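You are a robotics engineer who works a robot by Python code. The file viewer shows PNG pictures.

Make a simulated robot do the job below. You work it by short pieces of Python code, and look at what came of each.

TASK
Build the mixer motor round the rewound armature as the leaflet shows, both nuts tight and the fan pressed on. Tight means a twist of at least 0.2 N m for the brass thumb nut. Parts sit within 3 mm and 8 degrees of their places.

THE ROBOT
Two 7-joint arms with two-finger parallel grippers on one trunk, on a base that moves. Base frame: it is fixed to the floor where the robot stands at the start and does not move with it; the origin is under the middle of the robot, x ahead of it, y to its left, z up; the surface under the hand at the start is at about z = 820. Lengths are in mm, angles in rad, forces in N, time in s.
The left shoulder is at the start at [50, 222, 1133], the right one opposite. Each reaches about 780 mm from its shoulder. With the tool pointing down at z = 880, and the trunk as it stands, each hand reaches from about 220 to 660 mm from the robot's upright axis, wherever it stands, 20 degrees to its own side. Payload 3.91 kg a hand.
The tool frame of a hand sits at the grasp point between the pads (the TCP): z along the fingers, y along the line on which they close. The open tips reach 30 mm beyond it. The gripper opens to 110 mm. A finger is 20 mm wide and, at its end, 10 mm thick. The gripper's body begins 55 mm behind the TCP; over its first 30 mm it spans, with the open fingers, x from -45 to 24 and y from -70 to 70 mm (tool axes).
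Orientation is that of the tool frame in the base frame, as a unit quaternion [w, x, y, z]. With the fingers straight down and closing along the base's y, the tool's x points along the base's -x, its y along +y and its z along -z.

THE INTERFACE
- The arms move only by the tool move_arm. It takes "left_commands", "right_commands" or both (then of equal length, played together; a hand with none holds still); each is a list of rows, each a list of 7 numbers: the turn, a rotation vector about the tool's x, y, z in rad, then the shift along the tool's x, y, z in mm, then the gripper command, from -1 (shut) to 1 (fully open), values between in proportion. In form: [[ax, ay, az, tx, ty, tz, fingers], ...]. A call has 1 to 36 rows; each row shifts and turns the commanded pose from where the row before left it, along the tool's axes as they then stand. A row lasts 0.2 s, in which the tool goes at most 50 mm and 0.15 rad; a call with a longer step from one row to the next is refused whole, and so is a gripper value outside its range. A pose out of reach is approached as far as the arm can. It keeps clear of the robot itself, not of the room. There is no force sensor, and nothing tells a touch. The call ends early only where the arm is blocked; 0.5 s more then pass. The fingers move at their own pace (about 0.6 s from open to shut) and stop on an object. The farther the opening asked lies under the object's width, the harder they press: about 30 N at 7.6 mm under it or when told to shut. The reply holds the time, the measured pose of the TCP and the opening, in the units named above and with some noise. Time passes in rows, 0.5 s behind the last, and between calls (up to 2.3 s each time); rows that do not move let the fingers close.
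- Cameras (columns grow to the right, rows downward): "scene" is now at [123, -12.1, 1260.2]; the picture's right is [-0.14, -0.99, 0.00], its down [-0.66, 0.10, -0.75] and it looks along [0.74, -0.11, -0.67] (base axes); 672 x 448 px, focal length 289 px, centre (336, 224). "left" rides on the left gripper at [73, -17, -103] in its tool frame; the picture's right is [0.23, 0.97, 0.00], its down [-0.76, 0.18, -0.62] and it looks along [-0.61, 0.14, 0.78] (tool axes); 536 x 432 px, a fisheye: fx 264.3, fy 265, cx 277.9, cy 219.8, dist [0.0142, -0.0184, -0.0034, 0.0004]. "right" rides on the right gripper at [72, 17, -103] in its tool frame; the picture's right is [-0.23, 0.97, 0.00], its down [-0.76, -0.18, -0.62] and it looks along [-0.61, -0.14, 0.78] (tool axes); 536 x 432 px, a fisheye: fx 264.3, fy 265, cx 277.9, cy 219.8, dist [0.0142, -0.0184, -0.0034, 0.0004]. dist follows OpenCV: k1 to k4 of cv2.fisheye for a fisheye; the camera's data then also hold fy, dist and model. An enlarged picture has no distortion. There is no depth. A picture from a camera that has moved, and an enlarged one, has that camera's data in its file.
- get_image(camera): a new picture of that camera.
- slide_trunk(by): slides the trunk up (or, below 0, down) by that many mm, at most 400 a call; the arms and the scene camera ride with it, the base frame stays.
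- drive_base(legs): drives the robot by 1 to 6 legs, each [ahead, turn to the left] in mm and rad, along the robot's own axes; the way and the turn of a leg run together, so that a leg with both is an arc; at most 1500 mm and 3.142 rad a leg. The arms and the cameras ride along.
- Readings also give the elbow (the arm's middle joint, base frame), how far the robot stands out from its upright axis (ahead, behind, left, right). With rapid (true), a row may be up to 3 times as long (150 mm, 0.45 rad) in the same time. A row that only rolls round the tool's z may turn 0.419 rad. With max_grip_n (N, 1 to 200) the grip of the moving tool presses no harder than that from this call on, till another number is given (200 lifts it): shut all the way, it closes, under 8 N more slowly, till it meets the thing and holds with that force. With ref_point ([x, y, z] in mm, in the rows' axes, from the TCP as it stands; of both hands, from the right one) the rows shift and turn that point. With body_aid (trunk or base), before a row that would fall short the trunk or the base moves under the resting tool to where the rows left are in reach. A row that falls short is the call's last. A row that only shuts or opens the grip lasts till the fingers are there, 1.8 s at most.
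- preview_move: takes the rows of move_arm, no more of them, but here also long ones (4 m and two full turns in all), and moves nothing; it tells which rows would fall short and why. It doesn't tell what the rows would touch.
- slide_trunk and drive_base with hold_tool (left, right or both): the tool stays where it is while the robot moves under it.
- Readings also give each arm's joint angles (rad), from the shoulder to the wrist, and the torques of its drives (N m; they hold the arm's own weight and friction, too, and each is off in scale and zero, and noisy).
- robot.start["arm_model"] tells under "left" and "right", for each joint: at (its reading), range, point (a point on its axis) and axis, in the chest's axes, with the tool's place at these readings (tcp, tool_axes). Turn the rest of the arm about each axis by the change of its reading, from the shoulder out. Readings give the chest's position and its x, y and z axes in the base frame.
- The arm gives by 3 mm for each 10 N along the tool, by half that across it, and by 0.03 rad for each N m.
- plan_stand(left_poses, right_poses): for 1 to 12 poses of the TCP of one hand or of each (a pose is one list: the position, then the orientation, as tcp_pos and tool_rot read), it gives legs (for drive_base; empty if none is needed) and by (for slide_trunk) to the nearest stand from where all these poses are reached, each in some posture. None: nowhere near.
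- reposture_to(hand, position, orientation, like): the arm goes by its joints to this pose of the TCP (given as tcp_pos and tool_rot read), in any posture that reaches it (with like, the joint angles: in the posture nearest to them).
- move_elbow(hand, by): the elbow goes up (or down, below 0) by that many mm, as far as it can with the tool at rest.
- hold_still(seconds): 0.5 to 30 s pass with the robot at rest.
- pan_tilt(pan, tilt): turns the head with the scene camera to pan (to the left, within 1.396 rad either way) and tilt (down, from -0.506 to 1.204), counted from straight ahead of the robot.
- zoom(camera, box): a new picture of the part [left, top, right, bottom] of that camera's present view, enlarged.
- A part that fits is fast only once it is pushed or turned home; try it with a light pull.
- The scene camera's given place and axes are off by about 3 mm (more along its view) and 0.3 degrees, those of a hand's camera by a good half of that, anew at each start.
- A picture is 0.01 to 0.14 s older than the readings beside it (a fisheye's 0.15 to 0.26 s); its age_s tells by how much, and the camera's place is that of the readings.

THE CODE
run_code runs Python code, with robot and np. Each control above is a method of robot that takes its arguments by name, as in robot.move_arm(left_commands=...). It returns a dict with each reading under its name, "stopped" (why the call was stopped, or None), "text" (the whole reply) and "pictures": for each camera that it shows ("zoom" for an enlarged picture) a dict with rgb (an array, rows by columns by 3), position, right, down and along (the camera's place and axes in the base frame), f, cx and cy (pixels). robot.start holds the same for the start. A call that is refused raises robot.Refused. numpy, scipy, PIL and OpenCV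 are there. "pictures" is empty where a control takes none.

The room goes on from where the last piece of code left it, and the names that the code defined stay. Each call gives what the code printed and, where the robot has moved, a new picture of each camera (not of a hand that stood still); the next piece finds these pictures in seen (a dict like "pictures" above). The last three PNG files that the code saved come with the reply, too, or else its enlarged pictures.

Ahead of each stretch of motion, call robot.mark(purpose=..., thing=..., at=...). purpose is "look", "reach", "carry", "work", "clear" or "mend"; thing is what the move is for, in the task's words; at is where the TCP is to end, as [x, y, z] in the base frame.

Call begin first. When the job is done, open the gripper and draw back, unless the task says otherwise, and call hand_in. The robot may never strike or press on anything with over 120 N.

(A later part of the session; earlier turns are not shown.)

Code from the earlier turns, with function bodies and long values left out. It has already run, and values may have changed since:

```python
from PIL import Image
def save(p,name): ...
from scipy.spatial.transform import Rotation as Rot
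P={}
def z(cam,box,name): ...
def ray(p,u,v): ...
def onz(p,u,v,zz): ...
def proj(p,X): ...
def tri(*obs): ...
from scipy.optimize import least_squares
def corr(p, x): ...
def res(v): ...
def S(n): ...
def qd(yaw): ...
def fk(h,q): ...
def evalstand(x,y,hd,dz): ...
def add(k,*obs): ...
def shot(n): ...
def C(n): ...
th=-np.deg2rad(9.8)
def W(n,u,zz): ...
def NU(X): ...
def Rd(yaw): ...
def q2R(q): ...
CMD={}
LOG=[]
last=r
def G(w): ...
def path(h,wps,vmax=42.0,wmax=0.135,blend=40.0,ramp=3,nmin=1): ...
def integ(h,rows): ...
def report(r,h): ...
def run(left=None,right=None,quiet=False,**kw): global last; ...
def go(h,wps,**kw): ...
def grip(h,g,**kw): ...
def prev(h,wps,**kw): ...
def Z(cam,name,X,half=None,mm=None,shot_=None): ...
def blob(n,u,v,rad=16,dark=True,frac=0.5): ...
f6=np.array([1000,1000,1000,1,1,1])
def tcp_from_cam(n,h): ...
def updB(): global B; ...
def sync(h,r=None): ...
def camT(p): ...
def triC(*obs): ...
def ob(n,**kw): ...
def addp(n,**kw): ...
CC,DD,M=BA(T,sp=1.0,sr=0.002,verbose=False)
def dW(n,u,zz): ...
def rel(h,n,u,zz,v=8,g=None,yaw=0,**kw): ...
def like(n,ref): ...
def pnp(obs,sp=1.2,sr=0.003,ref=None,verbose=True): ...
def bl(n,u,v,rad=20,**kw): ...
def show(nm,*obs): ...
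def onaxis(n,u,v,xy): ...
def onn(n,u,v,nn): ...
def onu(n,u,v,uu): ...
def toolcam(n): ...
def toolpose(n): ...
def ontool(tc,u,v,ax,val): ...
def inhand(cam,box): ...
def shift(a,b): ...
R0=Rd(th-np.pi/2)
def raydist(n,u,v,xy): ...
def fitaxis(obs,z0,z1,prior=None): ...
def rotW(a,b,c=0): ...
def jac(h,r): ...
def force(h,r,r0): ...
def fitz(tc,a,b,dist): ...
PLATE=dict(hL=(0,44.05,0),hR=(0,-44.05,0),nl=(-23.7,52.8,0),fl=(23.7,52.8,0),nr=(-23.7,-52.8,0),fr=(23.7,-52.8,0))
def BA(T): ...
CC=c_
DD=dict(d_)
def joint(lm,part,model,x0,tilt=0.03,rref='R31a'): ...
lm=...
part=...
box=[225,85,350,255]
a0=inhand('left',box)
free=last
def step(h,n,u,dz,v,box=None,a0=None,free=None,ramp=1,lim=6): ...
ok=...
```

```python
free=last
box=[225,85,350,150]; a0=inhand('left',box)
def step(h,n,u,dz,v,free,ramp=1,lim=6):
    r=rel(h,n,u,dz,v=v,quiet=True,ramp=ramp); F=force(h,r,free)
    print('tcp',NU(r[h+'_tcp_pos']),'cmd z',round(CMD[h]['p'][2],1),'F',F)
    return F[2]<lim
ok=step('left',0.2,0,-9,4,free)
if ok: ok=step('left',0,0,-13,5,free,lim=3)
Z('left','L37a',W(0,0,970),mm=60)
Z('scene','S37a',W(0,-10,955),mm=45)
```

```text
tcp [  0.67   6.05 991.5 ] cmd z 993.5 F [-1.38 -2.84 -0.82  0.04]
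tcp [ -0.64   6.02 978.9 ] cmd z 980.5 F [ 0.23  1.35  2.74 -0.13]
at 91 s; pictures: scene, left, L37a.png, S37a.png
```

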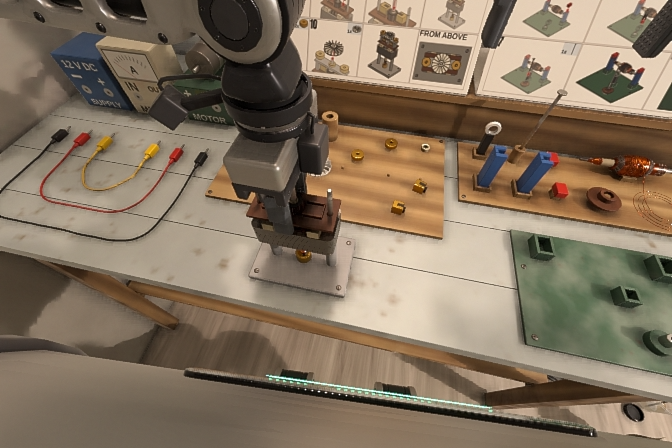

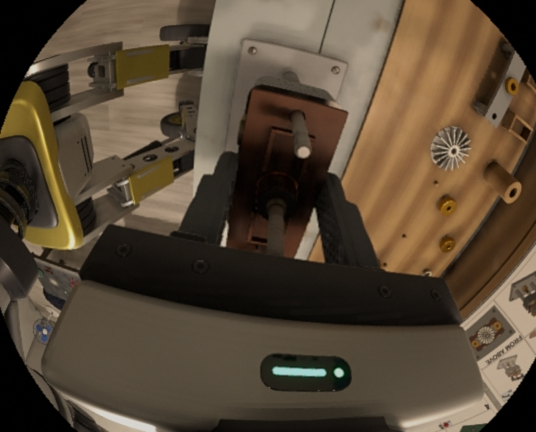

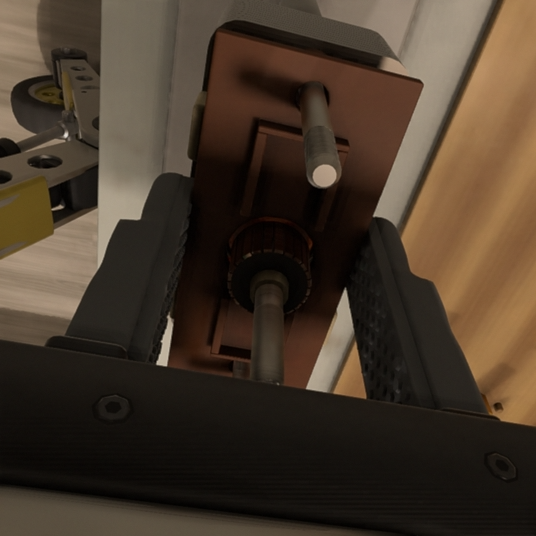

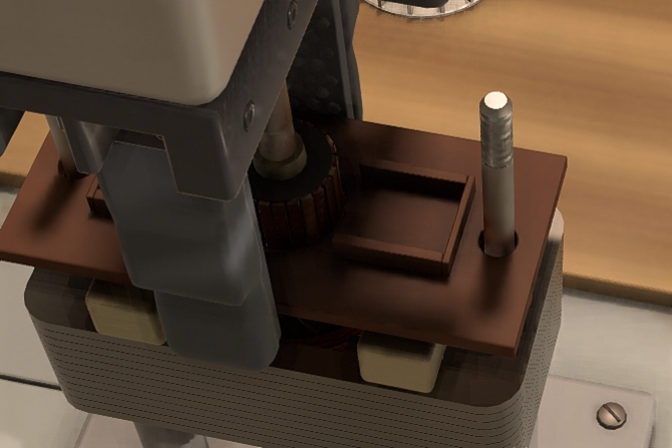

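```python
def pnp(obs,verbose=True):
    n0=obs[0][0]; c=CC[n0[0]]; sg0=np.array([.0004]*3+[.2]*3) if n0[0]=='S' else np.array([.0025]*3+[1.1]*3)
    def res(d):
        r=[]
        for n,k,u,w in obs:
            X=M[k]; sg=np.hypot(0.7,0.15*P[n]['f']/np.linalg.norm(X-P[n]['position']))
            r+=list((proj(corr(P[n],c+d),X)-[u,w])/sg)
        return np.r_[r,d/sg0]
    s=least_squares(res,np.zeros(6),x_scale='jac',loss='soft_l1',f_scale=2.0); DD[shot(n0)]=s.x
    if verbose: print(shot(n0),s.x*f6,'res',np.round([np.linalg.norm(proj(C(n),M[k])-[u,w]) for n,k,u,w in obs],1))
pnp(ob('S37a',studR=(495.5,100),scr_fr=(611.5,416),fan=(461,-60))[:2])
print('plate top',NU(onaxis('S37a',498,243,W(0,-44,0))))
z('scene',[375,170,450,222],'S37b')['shot']='S37'
z('right',[300,85,360,155],'R37a')['shot']='R37'
z('right',[295,140,385,215],'R37b')['shot']='R37'
```

```text
S37 [ 0.01 -0.12  0.01 -0.04  0.04  0.03] res [0.9 0.8]
plate top [ -0.08 -43.69 958.67]
at 91 s; pictures: S37b.png, R37a.png, R37b.png
```

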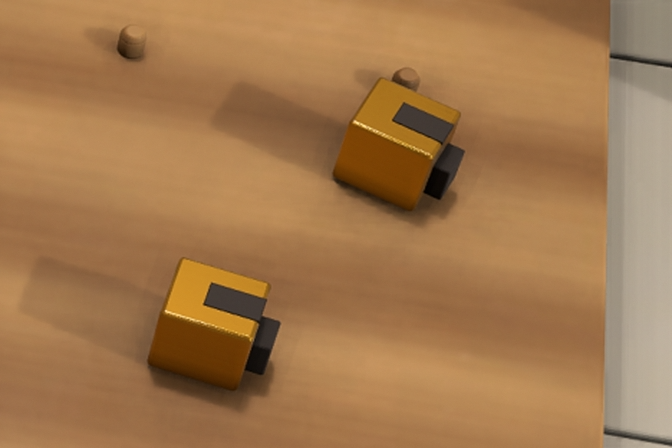

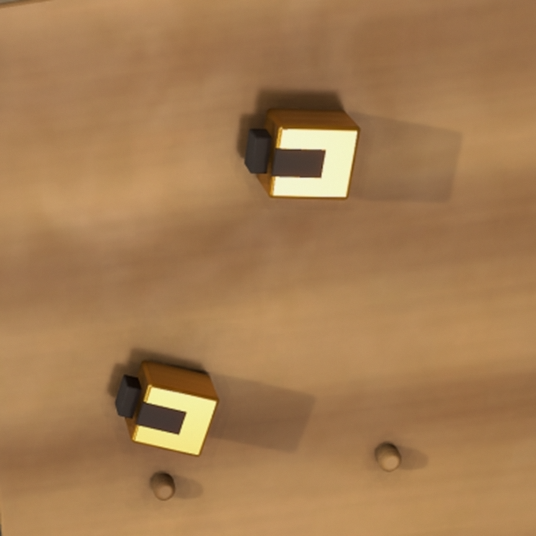

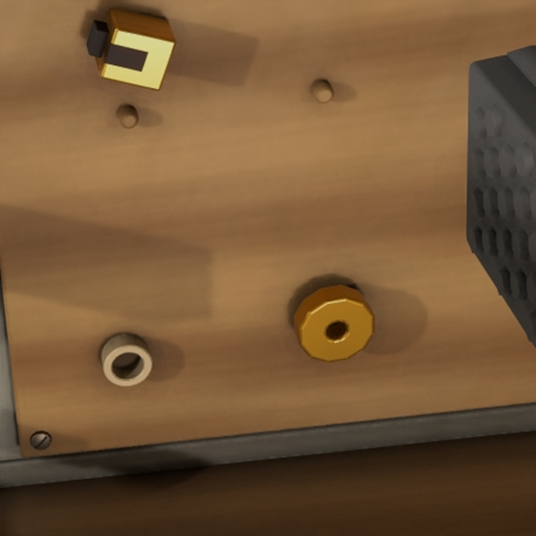

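```python
pnp(ob('R37b',trayscr2=(41,440),ring=(127,363),nut2=(336.5,330)))
DD['R37']=0.5*(DD['R37']+like('R37a','R31a'))
b1=[show('b1 '+k,('S37b',*a),('R37a',*b)) for k,a,b in [('nl',(163,312),(360,128)),('fl',(182,258),(348,198)),('fr',(271,281),(271,197)),('nr',(255,339),(279,126))]]
b2=[show('b2 '+k,('S37b',*a),('R37a',*b)) for k,a,b in [('nl',(352,123),(218,400)),('fl',(381,77),(200,456)),('fr',(461,110),(131,439)),('nr',(434,158),(148,384))]]
def boxinfo(b):
    b=np.array([NU(x) for x in b]); L=(b[0]+b[1]-b[2]-b[3])/2; Wd=(b[1]+b[2]-b[0]-b[3])/2
    yaw=0.5*(np.arctan2(-L[0],L[1])+np.arctan2(Wd[1],Wd[0])); print('centre',b.mean(0),'len',np.linalg.norm(L[:2]),'wid',np.linalg.norm(Wd[:2]),'yaw',np.degrees(yaw)); return b.mean(0),yaw
cb1,yb1=boxinfo(b1); cb2,yb2=boxinfo(b2)
show('b1 bottom nl',('S37b',148,364),('R37a',343,111)); show('carbon top nr',('S37b',269,345),('R37a',251,129)); 
print([NU(onz(C('S37b'),*uv_,827)) for uv_ in [(148,364),(235,391)]])
show('ring',('R37b',127,363),('S2r',560,58));show('nut2',('R37b',336.5,330),('S2r',415,38))
```

```text
R37 [-1.46 -1.07  0.14 -0.35  0.58 -0.31] res [0.6 0.4 0.4]
b1 nl nuz [ 118.28 -123.01  846.56] [0.52, 0.52]
b1 fl nuz [ 133.16 -125.21  846.12] [0.57, 0.57]
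b1 fr nuz [ 130.31 -143.14  847.11] [0.49, 0.49]
b1 nr nuz [ 115.32 -141.35  846.88] [0.52, 0.52]
b2 nl nuz [ 177.17 -156.11  845.93] [0.54, 0.54]
b2 fl nuz [ 190.89 -161.07  846.66] [0.56, 0.56]
b2 fr nuz [ 183.84 -178.14  847.71] [0.15, 0.15]
b2 nr nuz [ 170.64 -173.36  846.43] [0.43, 0.43]
centre [ 124.27 -133.17  846.67] len 18.36292278277754 wid 15.059272819993378 yaw -8.357374922260352
centre [ 180.64 -167.17  846.68] len 18.453500315111725 wid 14.314153304336779 yaw -20.745325190928227
b1 bottom nl nuz [ 118.45 -123.01  828.71] [0.32, 0.32]
carbon top nr nuz [ 116.73 -145.8   842.89] [0.84, 0.84]
[array([ 119.54, -123.4 ,  827.  ]), array([ 116.63, -141.43,  827.  ])]
ring nuz [ 290.96 -173.11  838.23] [0.16, 0.16]
nut2 nuz [ 284.01 -103.45  843.12] [0.07, 0.07]
at 91 s; pictures: none, as the robot has not moved
```

```python
CMD['right']['p']=np.mean([l[3]['right_tcp_pos'] for l in LOG],0); CMD['right']['R']=Rot.concatenate([q2R(l[3]['right_tool_rot']) for l in LOG]).mean()
print(CMD['right']['p'],(CMD['right']['R']*Rd(-0.0768).inv()).as_rotvec()*1000)
def prevlong(h,poses):
    p,R=CMD[h]['p'],CMD[h]['R']; rows=[]
    for q,Rq in poses:
        rows.append([float(x) for x in np.r_[(R.inv()*Rq).as_rotvec(),R.inv().apply(q-p),0]]); p,R=q,Rq
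    print(robot.preview_move(**{h+'_commands':rows})['text'])
y0=th-np.pi/2
for (ca,ya),(cb,yb) in [((cb2,yb2),(cb1,yb1)),((cb1,yb1),(cb2,yb2))]:
    prevlong('right',[(W(*ca[:2],865),Rd(y0+ya)),(W(*ca[:2],1040),Rd(y0)),(W(0,25,1040),Rd(y0)),(W(0,25,997),Rd(y0)),(W(0,25,1050),Rd(y0)),(W(*cb[:2],1000),Rd(y0-1.7)),(W(*cb[:2],865),Rd(y0-np.pi+yb))])
```

```text
[ 564.8  -177.65 1152.03] [-0.05 -1.42  0.76]
right hand would fall short: row 3, 4, 5, 6 (row 3: the arm would meet the other arm; short by 109.0 mm and 0.0 rad; another posture of the arm reaches the last pose; with body_aid the robot looks for a place from which the rows are in reach)
right hand would fall short: row 3, 4, 5, 6 (row 3: the arm would meet the other arm; short by 104.0 mm and 0.0 rad; another posture of the arm reaches the last pose; with body_aid the robot looks for a place from which the rows are in reach)
at 91 s; pictures: scene
```

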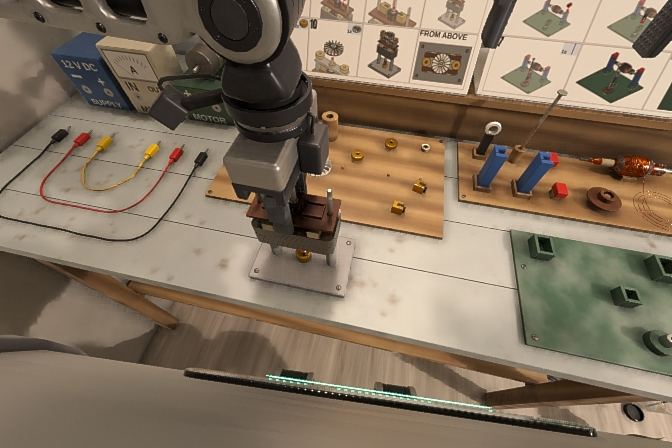

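```python
P['S37f']=dict(seen['scene']); P['S37f']['shot']='S37'
P['R2']['shot']='R2'
show('blue1 top',('S37f',500,150),('R2',252,187))
show('blue2 top',('S37f',544,158),('R2',208,191))
show('eye',('S37f',492,131),('R2',261,220))
show('rod top',('S37f',561,96),('R2',214,257))
bridge=(M['br_hL']+M['br_hR'])/2; d=M['br_hL']-M['br_hR']; ybr=-np.arctan2(d[0],d[1]); print(NU(bridge),np.degrees(ybr))
```

```text
blue1 top nuz [ 223.44 -280.34  909.43] [0.68, 0.68]
blue2 top nuz [ 221.91 -351.02  907.31] [1.66, 1.66]
eye nuz [ 307.42 -283.39  884.37] [0.69, 0.69]
rod top nuz [ 312.65 -358.68  962.82] [0.47, 0.47]
[222.29 135.26 855.93] -16.484920463252518
at 91 s; pictures: none, as the robot has not moved
```

```python
robot.mark(purpose='clear',thing='brush plate',at=[float(x) for x in bridge+[0,0,130]])
r=grip('left',G(62),quiet=True)
robot.mark(purpose='reach',thing='brush holder',at=[float(x) for x in W(*cb2[:2],865)])
c=CMD['left']['p']; bn=NU(bridge)
L,pl=path('left',[(np.r_[c[:2],1062],R0,None,24),(W(bn[0]-15,bn[1]-8,1045),Rd(ybr-np.pi/2),G(44),42),(W(bn[0],bn[1]+1.5,985),None,None,25)],ramp=2.5)
Rr,pr=path('right',[(W(cb2[0]-8,cb2[1],975),Rd(y0+yb2),G(36)),(W(*cb2[:2],905),None,None,25)],ramp=2.5)
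print(len(L),len(Rr)); print(np.array([NU(p) for p in pl])[:7])
n=max(len(L),len(Rr)); print(robot.preview_move(left_commands=L+[[0]*6+[L[-1][6]]]*(n-len(L)),right_commands=Rr+[[0]*6+[Rr[-1][6]]]*(n-len(Rr)))['text'])
```

```text
15 21
[[  -1.29    5.94  984.95]
 [  -1.29    5.94  997.74]
 [  -1.29    5.94 1018.46]
 [  -0.1     6.63 1040.23]
 [  11.68   13.48 1054.12]
 [  36.05   27.65 1058.63]
 [  69.74   47.25 1056.21]]
every row is in reach
at 92 s; pictures: scene, left
```

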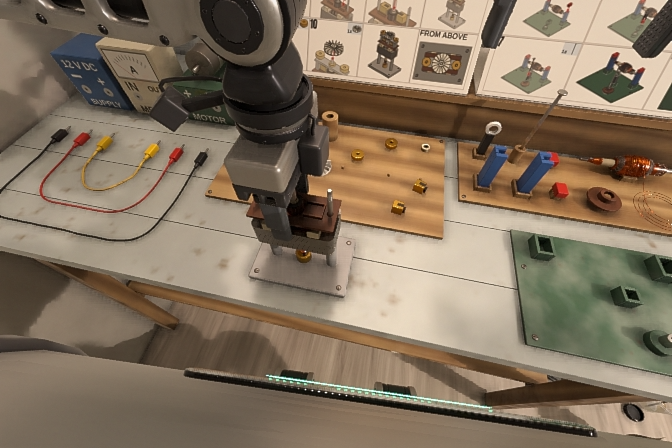

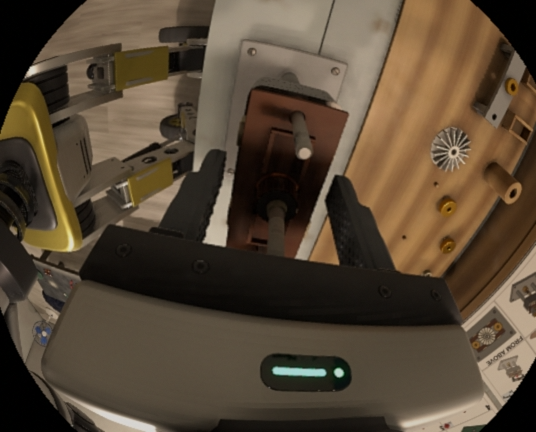

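```python
r=run(left=L,right=Rr)
Z('right','R38a',W(*cb2),mm=45)
Z('left','L38a',W(0,0,960),mm=65)
Z('scene','S38a',W(0,0,965),mm=50)
```

```text
left t 96.5 pos [754.2 151.  982. ] nu [222.14 135.13 982.  ] meas-cmd [-0.43 -1.59 -3.  ] rot mrad [0.41 2.8  1.12] w 44.1 
   q [1.723, 0.579, -1.672, 1.271, 1.698, -1.592, -1.094] tq [13.49, -0.34, 5.14, -0.69, -0.06, -0.02, 0.0] stopped None
right t 96.5 pos [ 662.  -140.4  905.6] nu [ 180.88 -167.72  905.6 ] meas-cmd [ 0.15 -0.58  0.6 ] rot mrad [-2.98  5.21 -3.85] w 35.9 
   q [1.765, 0.436, -1.939, 1.571, -1.386, 1.295, -0.035] tq [19.49, 0.3, 7.98, -0.44, 0.11, -0.08, 0.1] stopped None
at 97 s; pictures: scene, right, left, R38a.png, L38a.png, S38a.png
```

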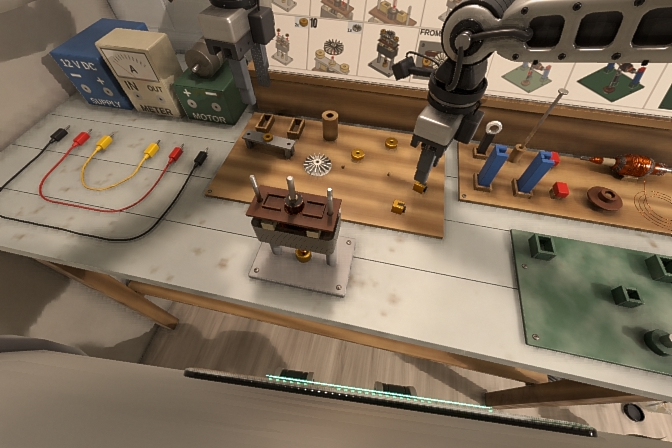

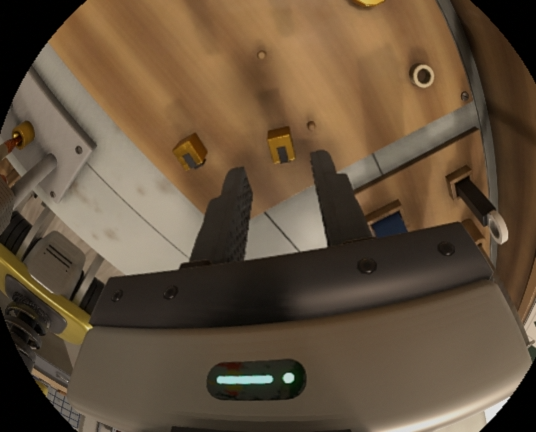

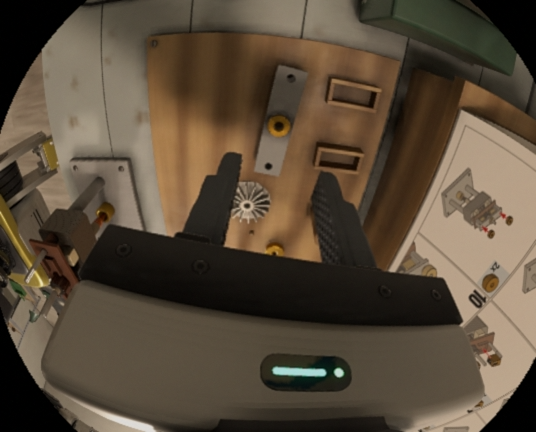

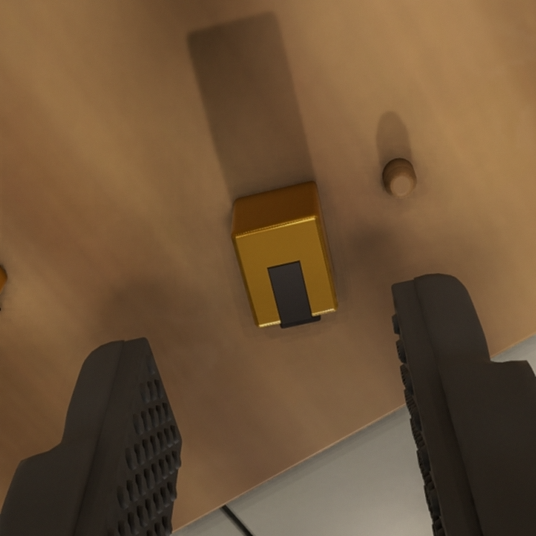

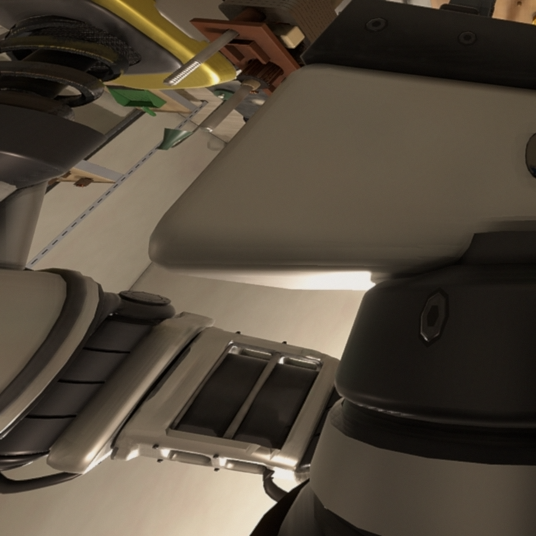

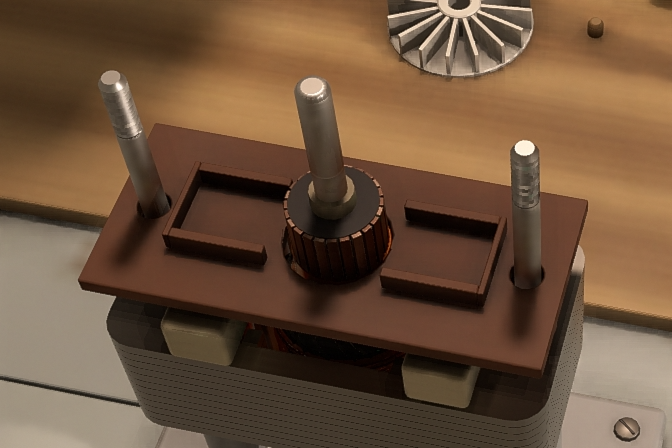

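```python
pnp(ob('S38a',studL=(110,77),studR=(525,148),scr_fr=(626.5,429),fan=(459,2)))
zt=958.8
print('plate corners',[NU(onz(C('S38a'),*uv_,zt)) for uv_ in [(79,279),(543,363),(589,201),(157,123)]])
print('holes',[NU(onz(C('S38a'),*uv_,zt)) for uv_ in [(153,206),(527,276)]])
print('wall tops',[NU(onz(C('S38a'),*uv_,zt+4)) for uv_ in [(163,235),(197,162),(265,252),(485,296),(506,218),(382,278),(406,202)]])
print('wall foot',[NU(onz(C('S38a'),*uv_,zt)) for uv_ in [(168,249),(265,266),(383,290),(482,308),(405,221),(201,179)]])
print('shaft',NU(onz(C('S38a'),312,87,1009.6)),NU(onz(C('S38a'),333,201,973.3)))
tc=toolcam('R38a')
for X in [(10,-19,30),(-10,-19,30),(10,19,30)]: print(X,proj(tc,X))
for zz in (57,59,61):
    X=np.array([ontool(tc,*uv_,2,zz) for uv_ in [(232,235),(319,215),(338,311),(258,328)]]); print(zz,X.mean(0),'len',np.linalg.norm((X[0]+X[1]-X[2]-X[3])/2),'wid',np.linalg.norm((X[1]+X[2]-X[0]-X[3])/2),(X[0]+X[1]-X[2]-X[3])/2,(X[1]+X[2]-X[0]-X[3])/2)
print('peg',ontool(tc,399,181,2,72))
```

```text
S38 [-0.02  0.06 -0.02  0.02  0.11  0.06] res [1.2 0.7 0.4 0.7]
plate corners [array([-23.11,  53.28, 958.8 ]), array([-22.1 , -52.61, 958.8 ]), array([ 23.59, -53.06, 958.8 ]), array([ 24.2 ,  52.89, 958.8 ])]
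holes [array([  0.08,  44.68, 958.8 ]), array([ -0.39, -43.97, 958.8 ])]
wall tops [array([-10.06,  37.51, 962.8 ]), array([ 11.77,  37.43, 962.8 ]), array([ -9.57,  13.69, 962.8 ]), array([-10.45, -36.98, 962.8 ]), array([ 11.51, -36.35, 962.8 ]), array([-10.72, -13.7 , 962.8 ]), array([ 11.  , -13.05, 962.8 ])]
wall foot [array([-10.86,  36.9 , 958.8 ]), array([-10.59,  14.  , 958.8 ]), array([-11.13, -13.66, 958.8 ]), array([-11.03, -36.29, 958.8 ]), array([  8.61, -13.16, 958.8 ]), array([ 10.11,  36.66, 958.8 ])]
shaft [  -0.17   -0.65 1009.6 ] [ -0.15  -0.48 973.3 ]
(10, -19, 30) [141.2  338.11]
(-10, -19, 30) [178.91 446.62]
(10, 19, 30) [390.82 284.32]
57 [ 3.64  2.43 57.  ] len 17.7132823080567 wid 14.860478087400756 [17.71 -0.08 -0.  ] [ 0.01 14.86  0.  ]
59 [ 2.8   2.27 59.  ] len 17.936774525717485 wid 15.04797587270632 [17.94 -0.09  0.  ] [ 0.01 15.05  0.  ]
61 [ 1.96  2.11 61.  ] len 18.16026674337829 wid 15.235473658011886 [18.16 -0.09  0.  ] [ 0.01 15.24  0.  ]
peg [ 9.84 24.56 72.  ]
at 97 s; pictures: none, as the robot has not moved
```

```python
c=CMD['right']['p']; d=CMD['right']['R'].apply([2.8,1.7,0])
r=go('right',[(c+d+[0,0,-22],None,G(28),11),(c+d+[0,0,-39.5],None,None,8)],ramp=2)
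Z('right','R39a',W(*cb2),mm=35)
r=grip('right',-1,max_grip_n=20)
Z('right','R40a',W(*cb2),mm=35)
```

```text
right t 98.4 pos [ 663.3 -138.3  865.1] nu [ 181.8  -165.43  865.1 ] meas-cmd [-1.44 -0.03 -0.4 ] rot mrad [-3.72  2.48 -4.84] w 28.3 
   q [1.688, 0.415, -1.97, 1.541, -1.445, 1.227, -0.026] tq [20.52, 0.77, 7.84, -0.15, 0.14, -0.05, 0.07] stopped None
right t 99.4 pos [ 663.3 -138.   865.2] nu [ 181.75 -165.13  865.2 ] meas-cmd [-1.44  0.27 -0.3 ] rot mrad [-3.72  2.48 -4.84] w 15.2 
   q [1.688, 0.414, -1.97, 1.541, -1.445, 1.227, -0.026] tq [19.78, 0.75, 7.71, -0.17, 0.11, -0.08, 0.03] stopped None
at 99 s; pictures: scene, right, R39a.png, R40a.png
```

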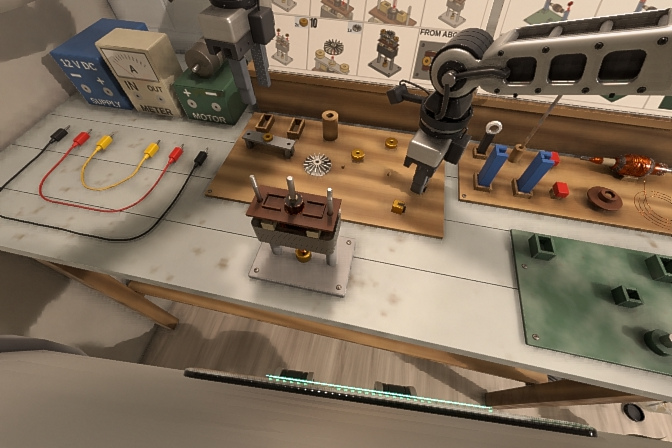

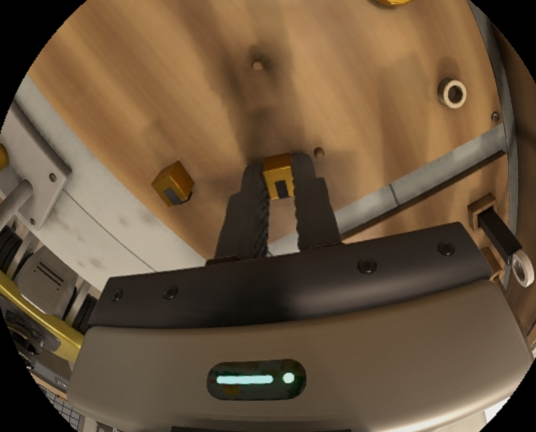

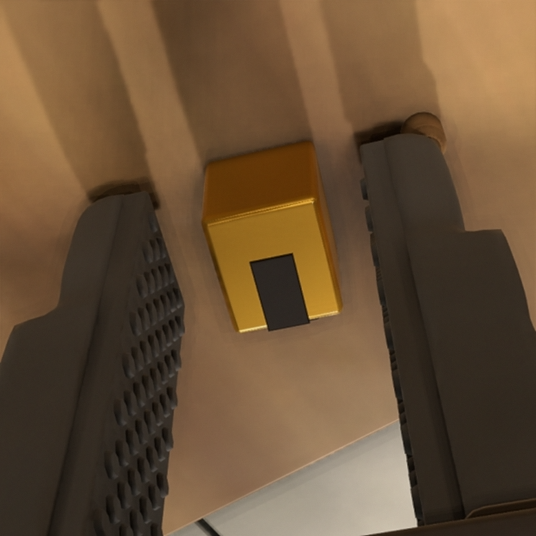

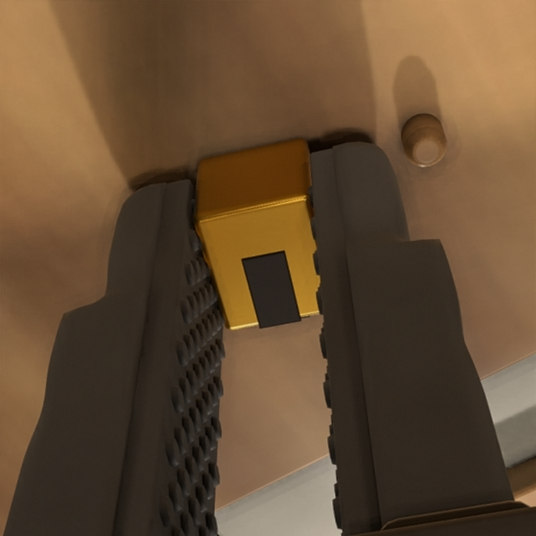

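```python
tc=toolcam('R40a')
X=np.array([ontool(tc,*uv_,2,19) for uv_ in [(195,219),(310,196),(324,314),(228,331)]]); print(X,X.mean(0))
print([ontool(tc,*uv_,0,X[:2,0].mean()) for uv_ in [(198,160),(308,140)]])
robot.mark(purpose='carry',thing='brush holder',at=[float(x) for x in W(0,25,997)])
c=CMD['right']['p']
wps=[(c+[0,0,40],None,None,22),(W(85,-55,1062),R0,None,42),(W(2,24,1064),None,None,35),(W(0.5,25,1016),None,None,16)]
pts=prev('right',wps,ramp=2.5); print(np.array([NU(p) for p in pts])[-9:])
r=go('right',wps,ramp=2.5)
Z('right','R41a',W(0,22,975),mm=50)
z('left',[20,225,85,300],'L41a')['shot']='L41'
Z('scene','S41a',W(0,15,975),mm=45)
```

```text
[[ 9.56 -6.81 19.  ]
 [ 9.41  8.2  19.  ]
 [-8.43  6.62 19.  ]
 [-8.18 -6.86 19.  ]] [ 0.59  0.29 19.  ]
[array([ 9.48, -7.23, 36.86]), array([ 9.48,  8.62, 35.56])]
16 rows every row is in reach
[[  90.28  -61.67 1046.6 ]
 [  68.03  -39.1  1060.07]
 [  43.61  -15.6  1063.  ]
 [  20.59    6.3  1062.34]
 [   6.29   19.85 1055.86]
 [   1.35   24.43 1043.13]
 [   0.89   24.74 1028.43]
 [   0.6    24.93 1019.2 ]
 [   0.5    25.   1016.  ]]
right t 102.9 pos [ 518.2   80.2 1016.3] nu [   1.63   25.19 1016.3 ] meas-cmd [ 1.15 -0.01  0.3 ] rot mrad [-2.58  3.06 -0.29] w 15.2 
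   q [1.988, -0.094, -1.682, 1.627, -1.155, 1.407, 0.187] tq [15.31, 2.8, 7.59, -1.13, 0.06, -0.13, 0.05] stopped None
at 103 s; pictures: scene, right, R41a.png, L41a.png, S41a.png
```

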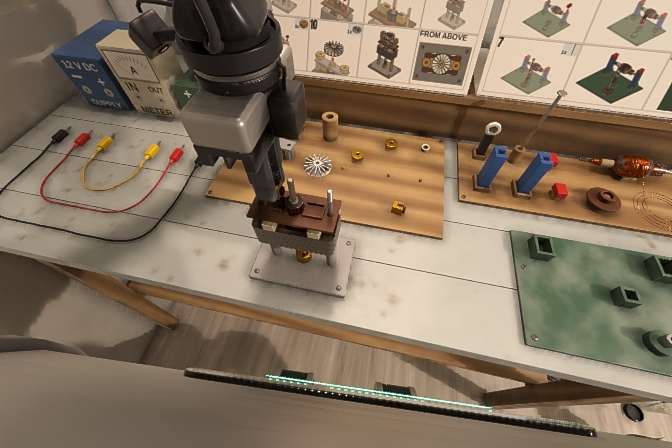

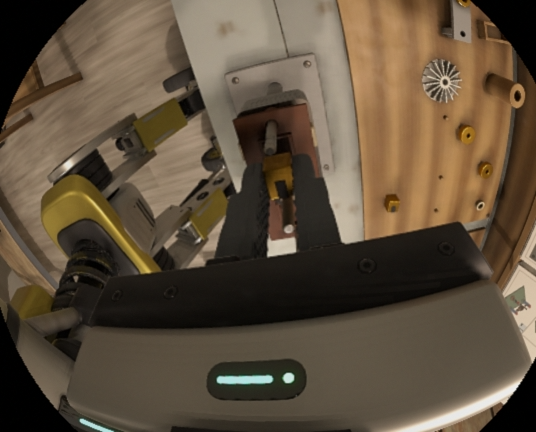

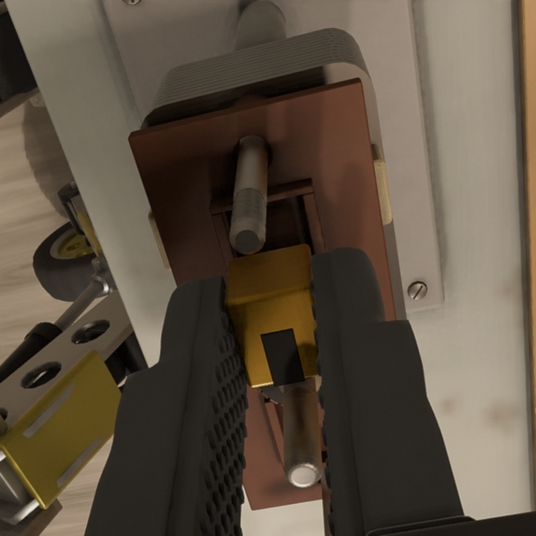

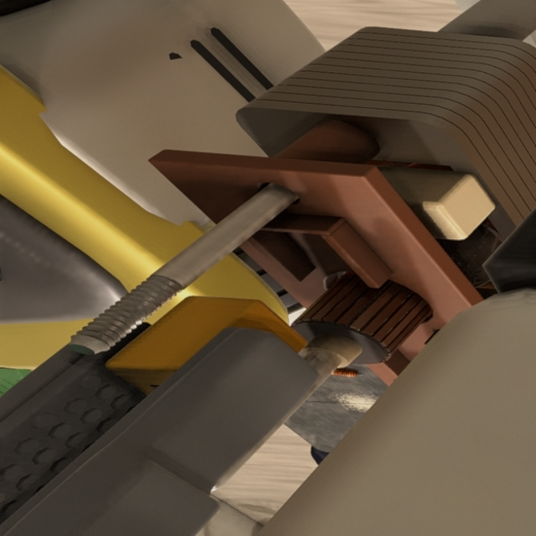

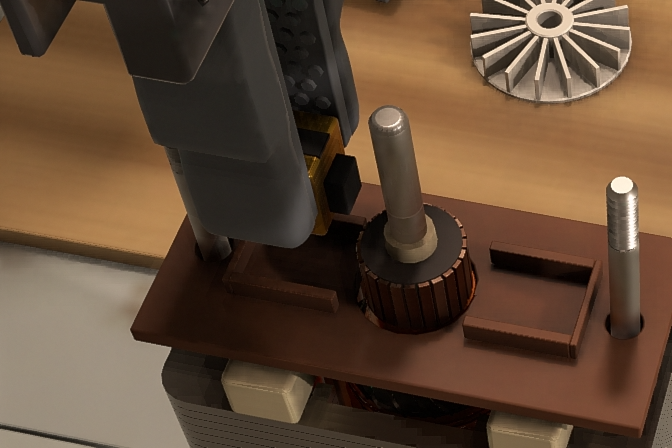

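```python
M.update(p_nl=W(-23.2,53.1,958.8),p_nr=W(-22.8,-52.7,958.8),p_fr=W(23.7,-53,958.8),p_fl=W(24.1,52.9,958.8),shaft=W(-0.17,-0.65,1009.6),k_nl=W(-10.4,37.4,962.8),k_fl=W(11.5,37.4,962.8),k_nr=W(-10.5,-36.9,962.8),k_fr=W(11.5,-36.6,962.8))
w_,l_,h_=7.6,9.1,18.3
HOLD=dict(bn=(-w_,l_,0),bf=(w_,l_,0),fn=(-w_,-l_,0),ff=(w_,-l_,0),bbn=(-w_,l_,-h_),bbf=(w_,l_,-h_),bfn=(-w_,-l_,-h_),bff=(w_,-l_,-h_))
lm=ob('R41a',p_nl=(129,134),p_fl=(360,80),studL=(247,241),shaft=(304,474),scr_fr=(417,290.5),p_nr=(251,510),k_fl=(313,179))+ob('L41a',p_nl=(149,160),p_fl=(364,176),k_fl=(331,231))+ob('S41a',studR=(621.5,185),shaft=(387,117),fan=(549,20),p_nl=(131,329))
part=ob('R41a',bn=(226,304),bf=(312,289),fn=(249,386),bbn=(229,261),bbf=(309,244))+ob('L41a',bbf=(259,298),bbn=(191,296),bn=(106,363))+ob('S41a',ff=(337,117),bfn=(327,235))
x=joint(lm,part,HOLD,[1,25,997],tilt=0.015,rref=None)
p,R=toolpose('R41a'); print('tcp',NU(p),(R*R0.inv()).as_rotvec()*1000)
```

```text
part n,u,z [  0.55  22.64 998.42] rot mrad [  3.19   8.92 -12.06] sd [0.15 0.13 0.17 8.54 8.29 9.04]
  worst [('R41a', 'p_nr', 5.0), ('L41a', 'bbf', 4.4), ('L41a', 'k_fl', 4.1), ('L41a', 'bn', 4.0), ('R41a', 'bbf', 2.7)] {'L41': [0.9, 1.4, -1.4, 1.4, 0.5, -0.5], 'R41': [-0.4, 0.5, 0.7, -1.8, 1.4, -2.0], 'S41': [0.0, 0.2, 0.0, 0.1, 0.1, 0.0]}
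tcp [   0.49   23.91 1020.64] [-2.13  2.81  1.06]
at 103 s; pictures: none, as the robot has not moved
```

```python
c=CMD['right']['p']
r=go('right',[(c+dW(-0.2,2.4,-4),None,None,4),(c+dW(-0.2,2.4,-14.5),None,None,6)],ramp=1.5)
Z('right','R42a',W(0,22,965),mm=50)
z('left',[20,225,85,300],'L42a')['shot']='L42'
Z('scene','S42a',W(0,15,970),mm=45)
```

```text
right t 104.2 pos [ 517.3   81.  1003. ] nu [   0.61   25.82 1003.  ] meas-cmd [ 0.03 -1.6   1.5 ] rot mrad [ 0.24  2.82 -0.29] w 15.2 
   q [1.967, -0.105, -1.705, 1.634, -1.178, 1.382, 0.197] tq [15.37, 2.57, 7.5, -1.0, 0.06, -0.14, 0.12] stopped None
at 104 s; pictures: scene, right, R42a.png, L42a.png, S42a.png
```

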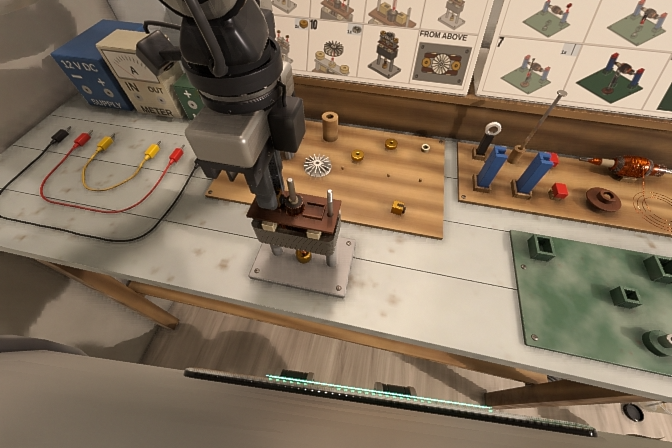

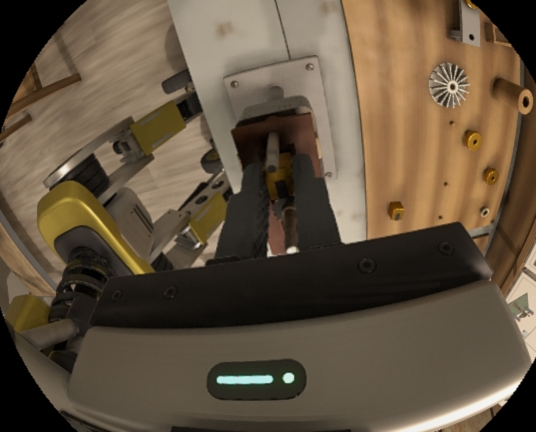

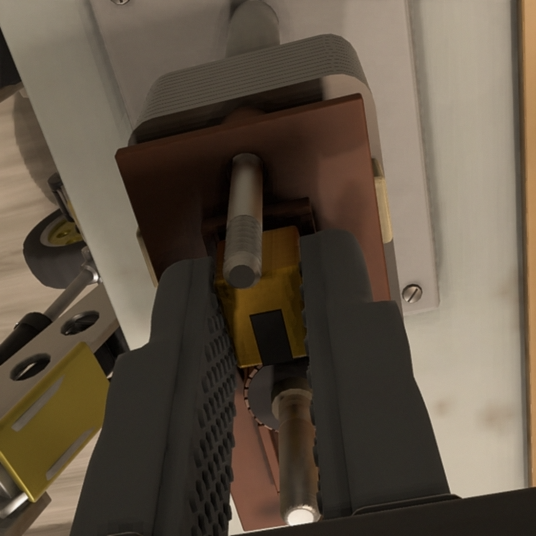

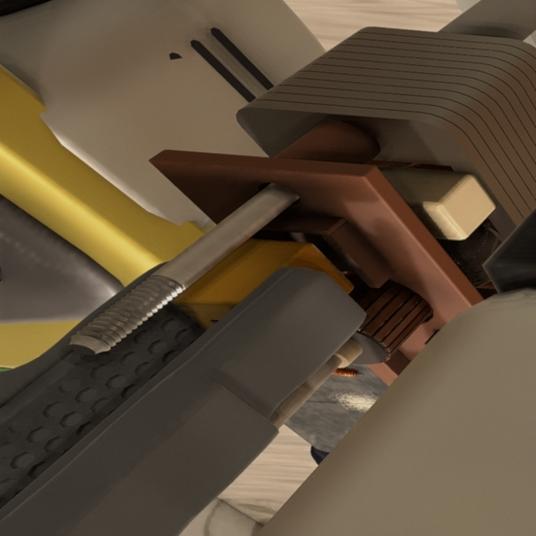

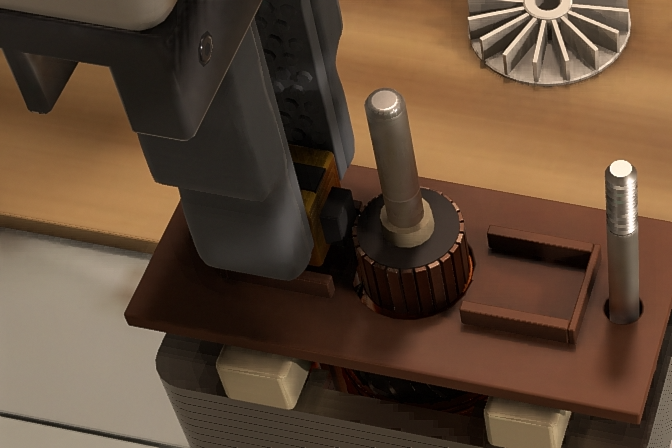

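```python
lm=ob('R42a',p_nl=(116,152),p_fl=(363,94),studL=(241,275),scr_fr=(412,294),k_fl=(312,199))+ob('L42a',p_nl=(149,160),p_fl=(364,176),k_fl=(331,231))+ob('S42a',studR=(620,168),shaft=(384,99),fan=(546,2),p_nl=(125,314))
part=ob('R42a',bf=(302,269),fn=(238,367),ff=(309,356),bbf=(297,226))+ob('L42a',bbf=(309,243))+ob('S42a',ff=(334,152),bfn=(323,266))
x=joint(lm,part,HOLD,[0.4,25,984],tilt=0.01,rref=None)
p,R=toolpose('R42a'); print('tcp',NU(p),(R*R0.inv()).as_rotvec()*1000)
```

```text
part n,u,z [ -0.36  24.85 983.86] rot mrad [  5.92  -1.75 -26.03] sd [ 0.16  0.16  0.21  8.18  8.68 11.26]
  worst [('R42a', 'ff', 6.8), ('L42a', 'k_fl', 3.8), ('L42a', 'bbf', 3.0), ('S42a', 'bfn', 2.7), ('R42a', 'bf', 2.6)] {'L42': [0.8, 1.0, -1.3, 0.6, 0.5, 0.3], 'R42': [-0.6, -0.6, 1.0, -1.0, 0.7, -1.2], 'S42': [-0.0, 0.2, 0.1, 0.0, 0.2, -0.0]}
tcp [  -0.33   25.77 1005.42] [-0.27  4.37  0.33]
at 104 s; pictures: none, as the robot has not moved
```

```python
free=last
c=CMD['right']['p']
r=go('right',[(c+dW(0.6,0.1,-1.5),None,None,1.5),(c+dW(0.6,0.1,-7.2),None,None,2.5)],ramp=1); print(force('right',r,free))
Z('right','R43a',W(0,22,965),mm=50)
z('left',[20,225,85,300],'L43a')['shot']='L43'
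Z('scene','S43a',W(0,15,970),mm=45)
```

```text
right t 105.4 pos [517.3  82.7 996.6] nu [  0.32  27.5  996.6 ] meas-cmd [-0.57  0.1   2.3 ] rot mrad [ 0.    0.   -0.29] w 15.2 
   q [1.957, -0.112, -1.716, 1.628, -1.189, 1.374, 0.197] tq [12.33, 1.71, 5.16, -0.81, -0.05, -0.37, 0.08] stopped None
[-2.33 -2.18  9.63 -0.04]
at 105 s; pictures: scene, right, R43a.png, L43a.png, S43a.png
```

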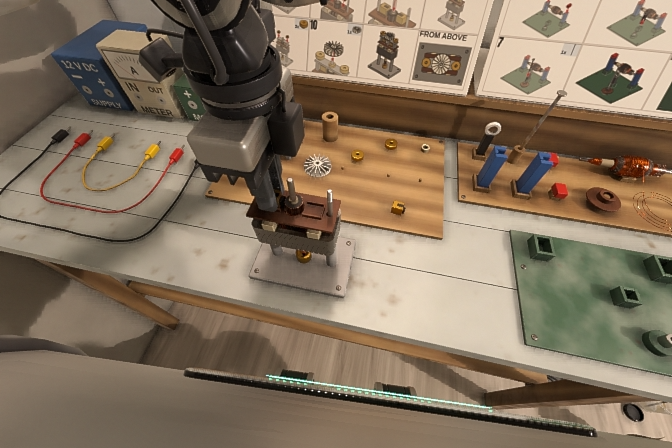

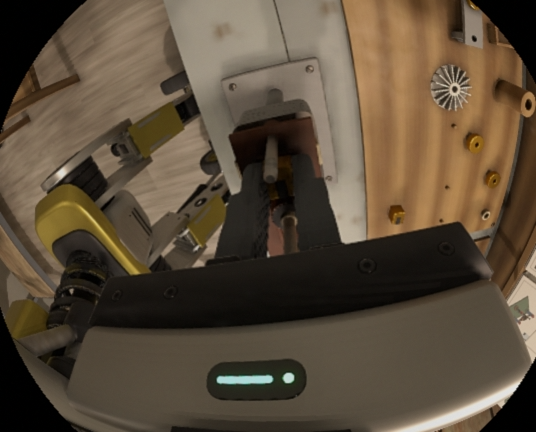

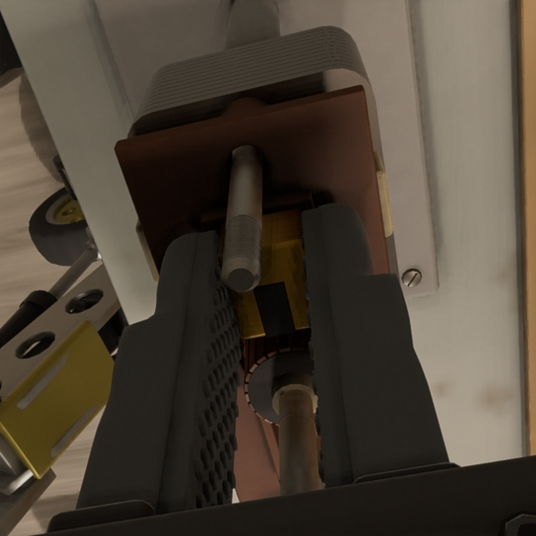

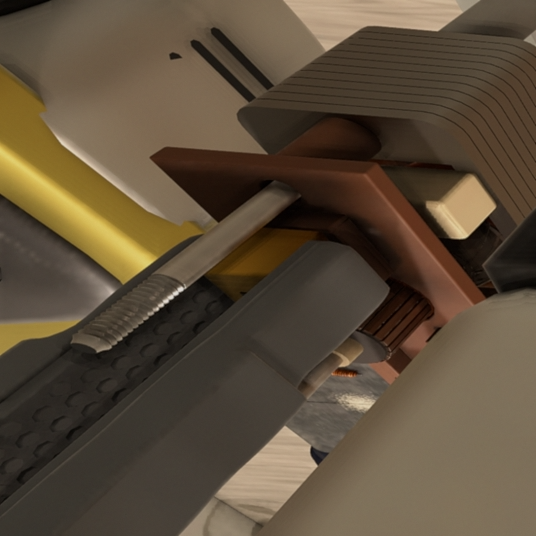

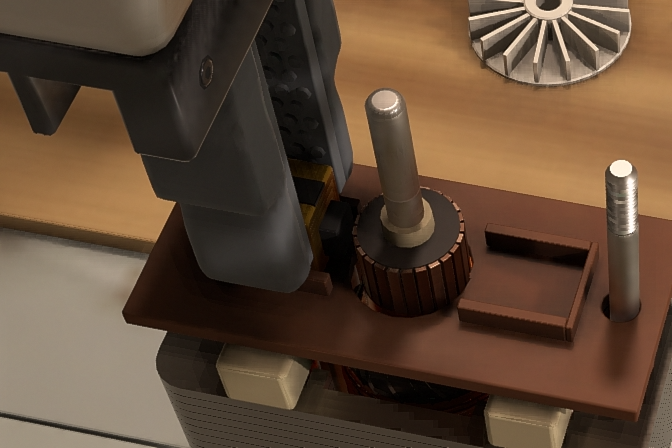

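```python
def bright(n,g=0.55):
    im=(255*(P[n]['rgb']/255.)**g).astype(np.uint8); Image.fromarray(im).save(n+'.png')
z('right',[250,130,310,205],'R43b')['shot']='R43'; bright('R43b')
z('left',[42,245,76,280],'L43b')['shot']='L43'; bright('L43b')
Z('scene','S43b',W(0,18,970),mm=20); bright('S43b')
```

```text
at 105 s; pictures: R43b.png, L43b.png, S43b.png
```

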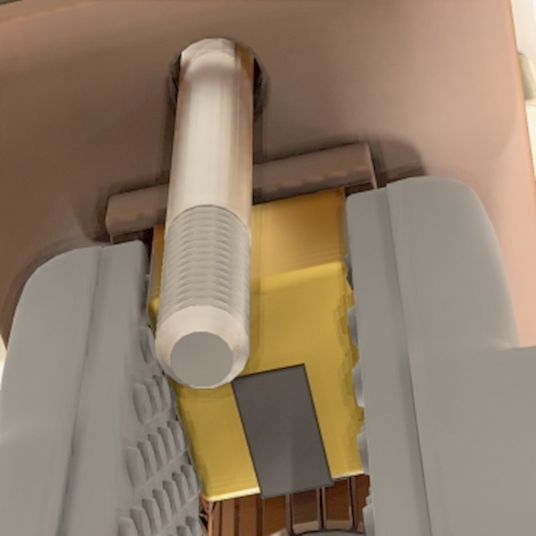

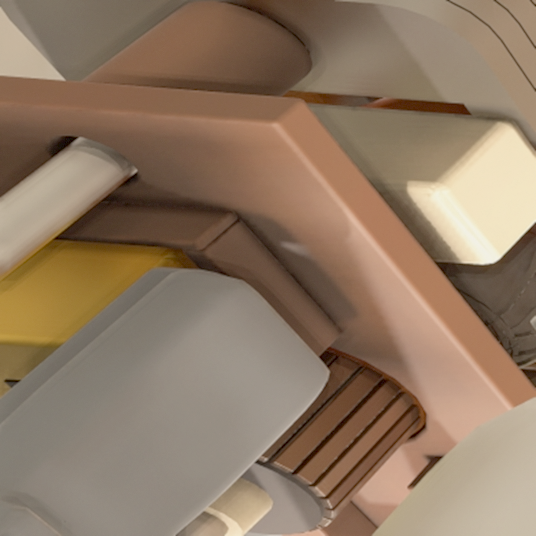

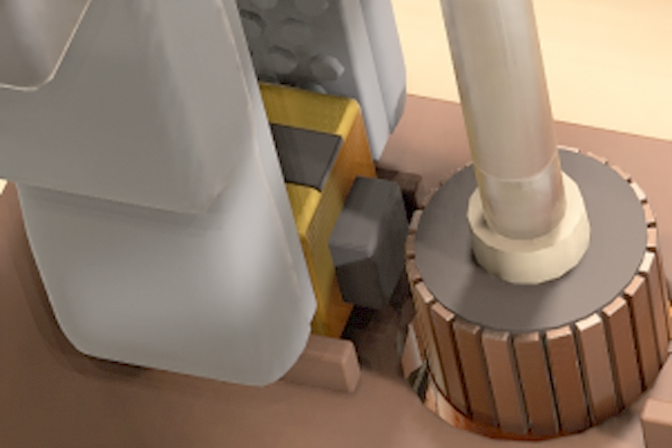

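```python
M['p_fl2']=M['p_fl']+dW(0,0.4,0); M['p_nl2']=M['p_nl']+dW(0,0.4,0)
lm=ob('R43a',p_nl2=(115,145),p_fl2=(363,86),scr_fr=(411.5,278))+ob('R43b',studL=(201,358))+ob('S43a',studR=(620,168),shaft=(384,99),fan=(546,2),p_nl2=(123,313))
part=ob('R43b',bf=(349,260),fn=(205,501),ff=(365,472),bn=(148,300))+ob('S43b',ff=(359,100),fn=(308,222))
x=joint(lm,part,HOLD,[0.4,25,979],tilt=0.2,rref=None)
p,R=toolpose('R43a'); print('tcp',NU(p),(R*R0.inv()).as_rotvec()*1000)
tc=toolcam('R43b'); print(np.array([ontool(tc,*uv_,2,19) for uv_ in [(349,260),(205,501),(365,472)]]))
print(NU(onz(C('R43b'),345,187,962.8)),NU(onz(C('R43b'),368,162,962.8)),NU(onz(C('R43b'),108,222,962.8)))
```

```text
part n,u,z [  0.7   26.24 976.93] rot mrad [-84.45  24.75 -18.  ] sd [ 0.15  0.18  0.31 26.15 25.35 10.11]
  worst [('R43b', 'ff', 22.2), ('S43b', 'fn', 9.6), ('R43b', 'studL', 5.7), ('R43b', 'fn', 3.7), ('R43b', 'bf', 2.6)] {'R43': [-1.7, -0.1, 0.6, -0.9, 0.9, -0.5], 'S43': [-0.1, 0.3, 0.0, 0.1, 0.2, -0.0]}
tcp [  0.51  26.84 998.6 ] [-1.01  3.11  0.56]
[[10.14  8.41 19.  ]
 [-8.05 -6.98 19.  ]
 [-8.23  6.07 19.  ]]
[  8.81  34.99 962.8 ] [ 11.02  36.68 962.8 ] [-10.76  36.35 962.8 ]
at 105 s; pictures: none, as the robot has not moved
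```

```python
robot.mark(purpose='clear',thing='brush holder',at=[float(x) for x in W(0,27,1050)])
r=grip('right',G(27),quiet=True)
c=CMD['right']['p']; yr=y0-np.pi+yb1
wps=[(np.r_[c[:2],1062],None,None,22),(W(75,-85,1050),Rd(y0-1.2),G(32),45),(W(cb1[0]+2,cb1[1]-3,960),Rd(yr+0.15),None,40),(W(*cb1[:2],905),Rd(yr),None,25)]
pts=prev('right',wps,ramp=2.5,wmax=0.145); print(np.array([NU(p) for p in pts])[:10])
rows,_=path('right',wps,ramp=2.5,wmax=0.145)
print(robot.preview_move(right_commands=rows+[[0,0,0,0,0,40,0]])['text'])
```

```text
30 rows every row is in reach
[[   0.9    27.5   998.69]
 [   0.9    27.5  1011.34]
 [   0.9    27.5  1031.52]
 [   2.24   25.46 1049.58]
 [   6.93   18.35 1058.89]
 [  14.84    6.34 1059.74]
 [  23.62   -6.99 1058.32]
 [  32.4   -20.32 1056.9 ]
 [  41.18  -33.65 1055.48]
 [  49.96  -46.98 1054.06]]
every row is in reach
at 106 s; pictures: scene, right
```

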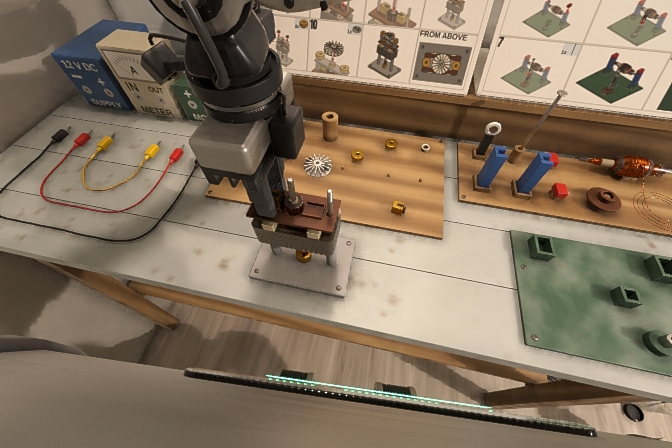

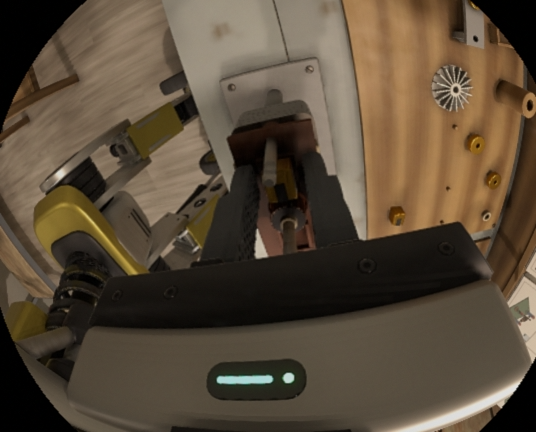

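```python
robot.mark(purpose='reach',thing='second brush holder',at=[float(x) for x in W(*cb1[:2],865)])
r=go('right',wps,ramp=2.5,wmax=0.145)
Z('right','R44a',W(*cb1),mm=45)
Z('scene','S44a',W(0,0,965),mm=50)
```

```text
right t 112.4 pos [609.  -95.2 907.5] nu [ 120.96 -132.2   907.5 ] meas-cmd [-3.09  1.53  2.5 ] rot mrad [ 3.97 -2.07 -4.09] w 31.2 
   q [2.162, 0.136, -2.424, 1.763, -0.948, 0.833, 2.927] tq [18.31, 1.62, 5.32, -1.33, 0.14, -0.02, 0.03] stopped None
at 112 s; pictures: scene, right, R44a.png, S44a.png
```

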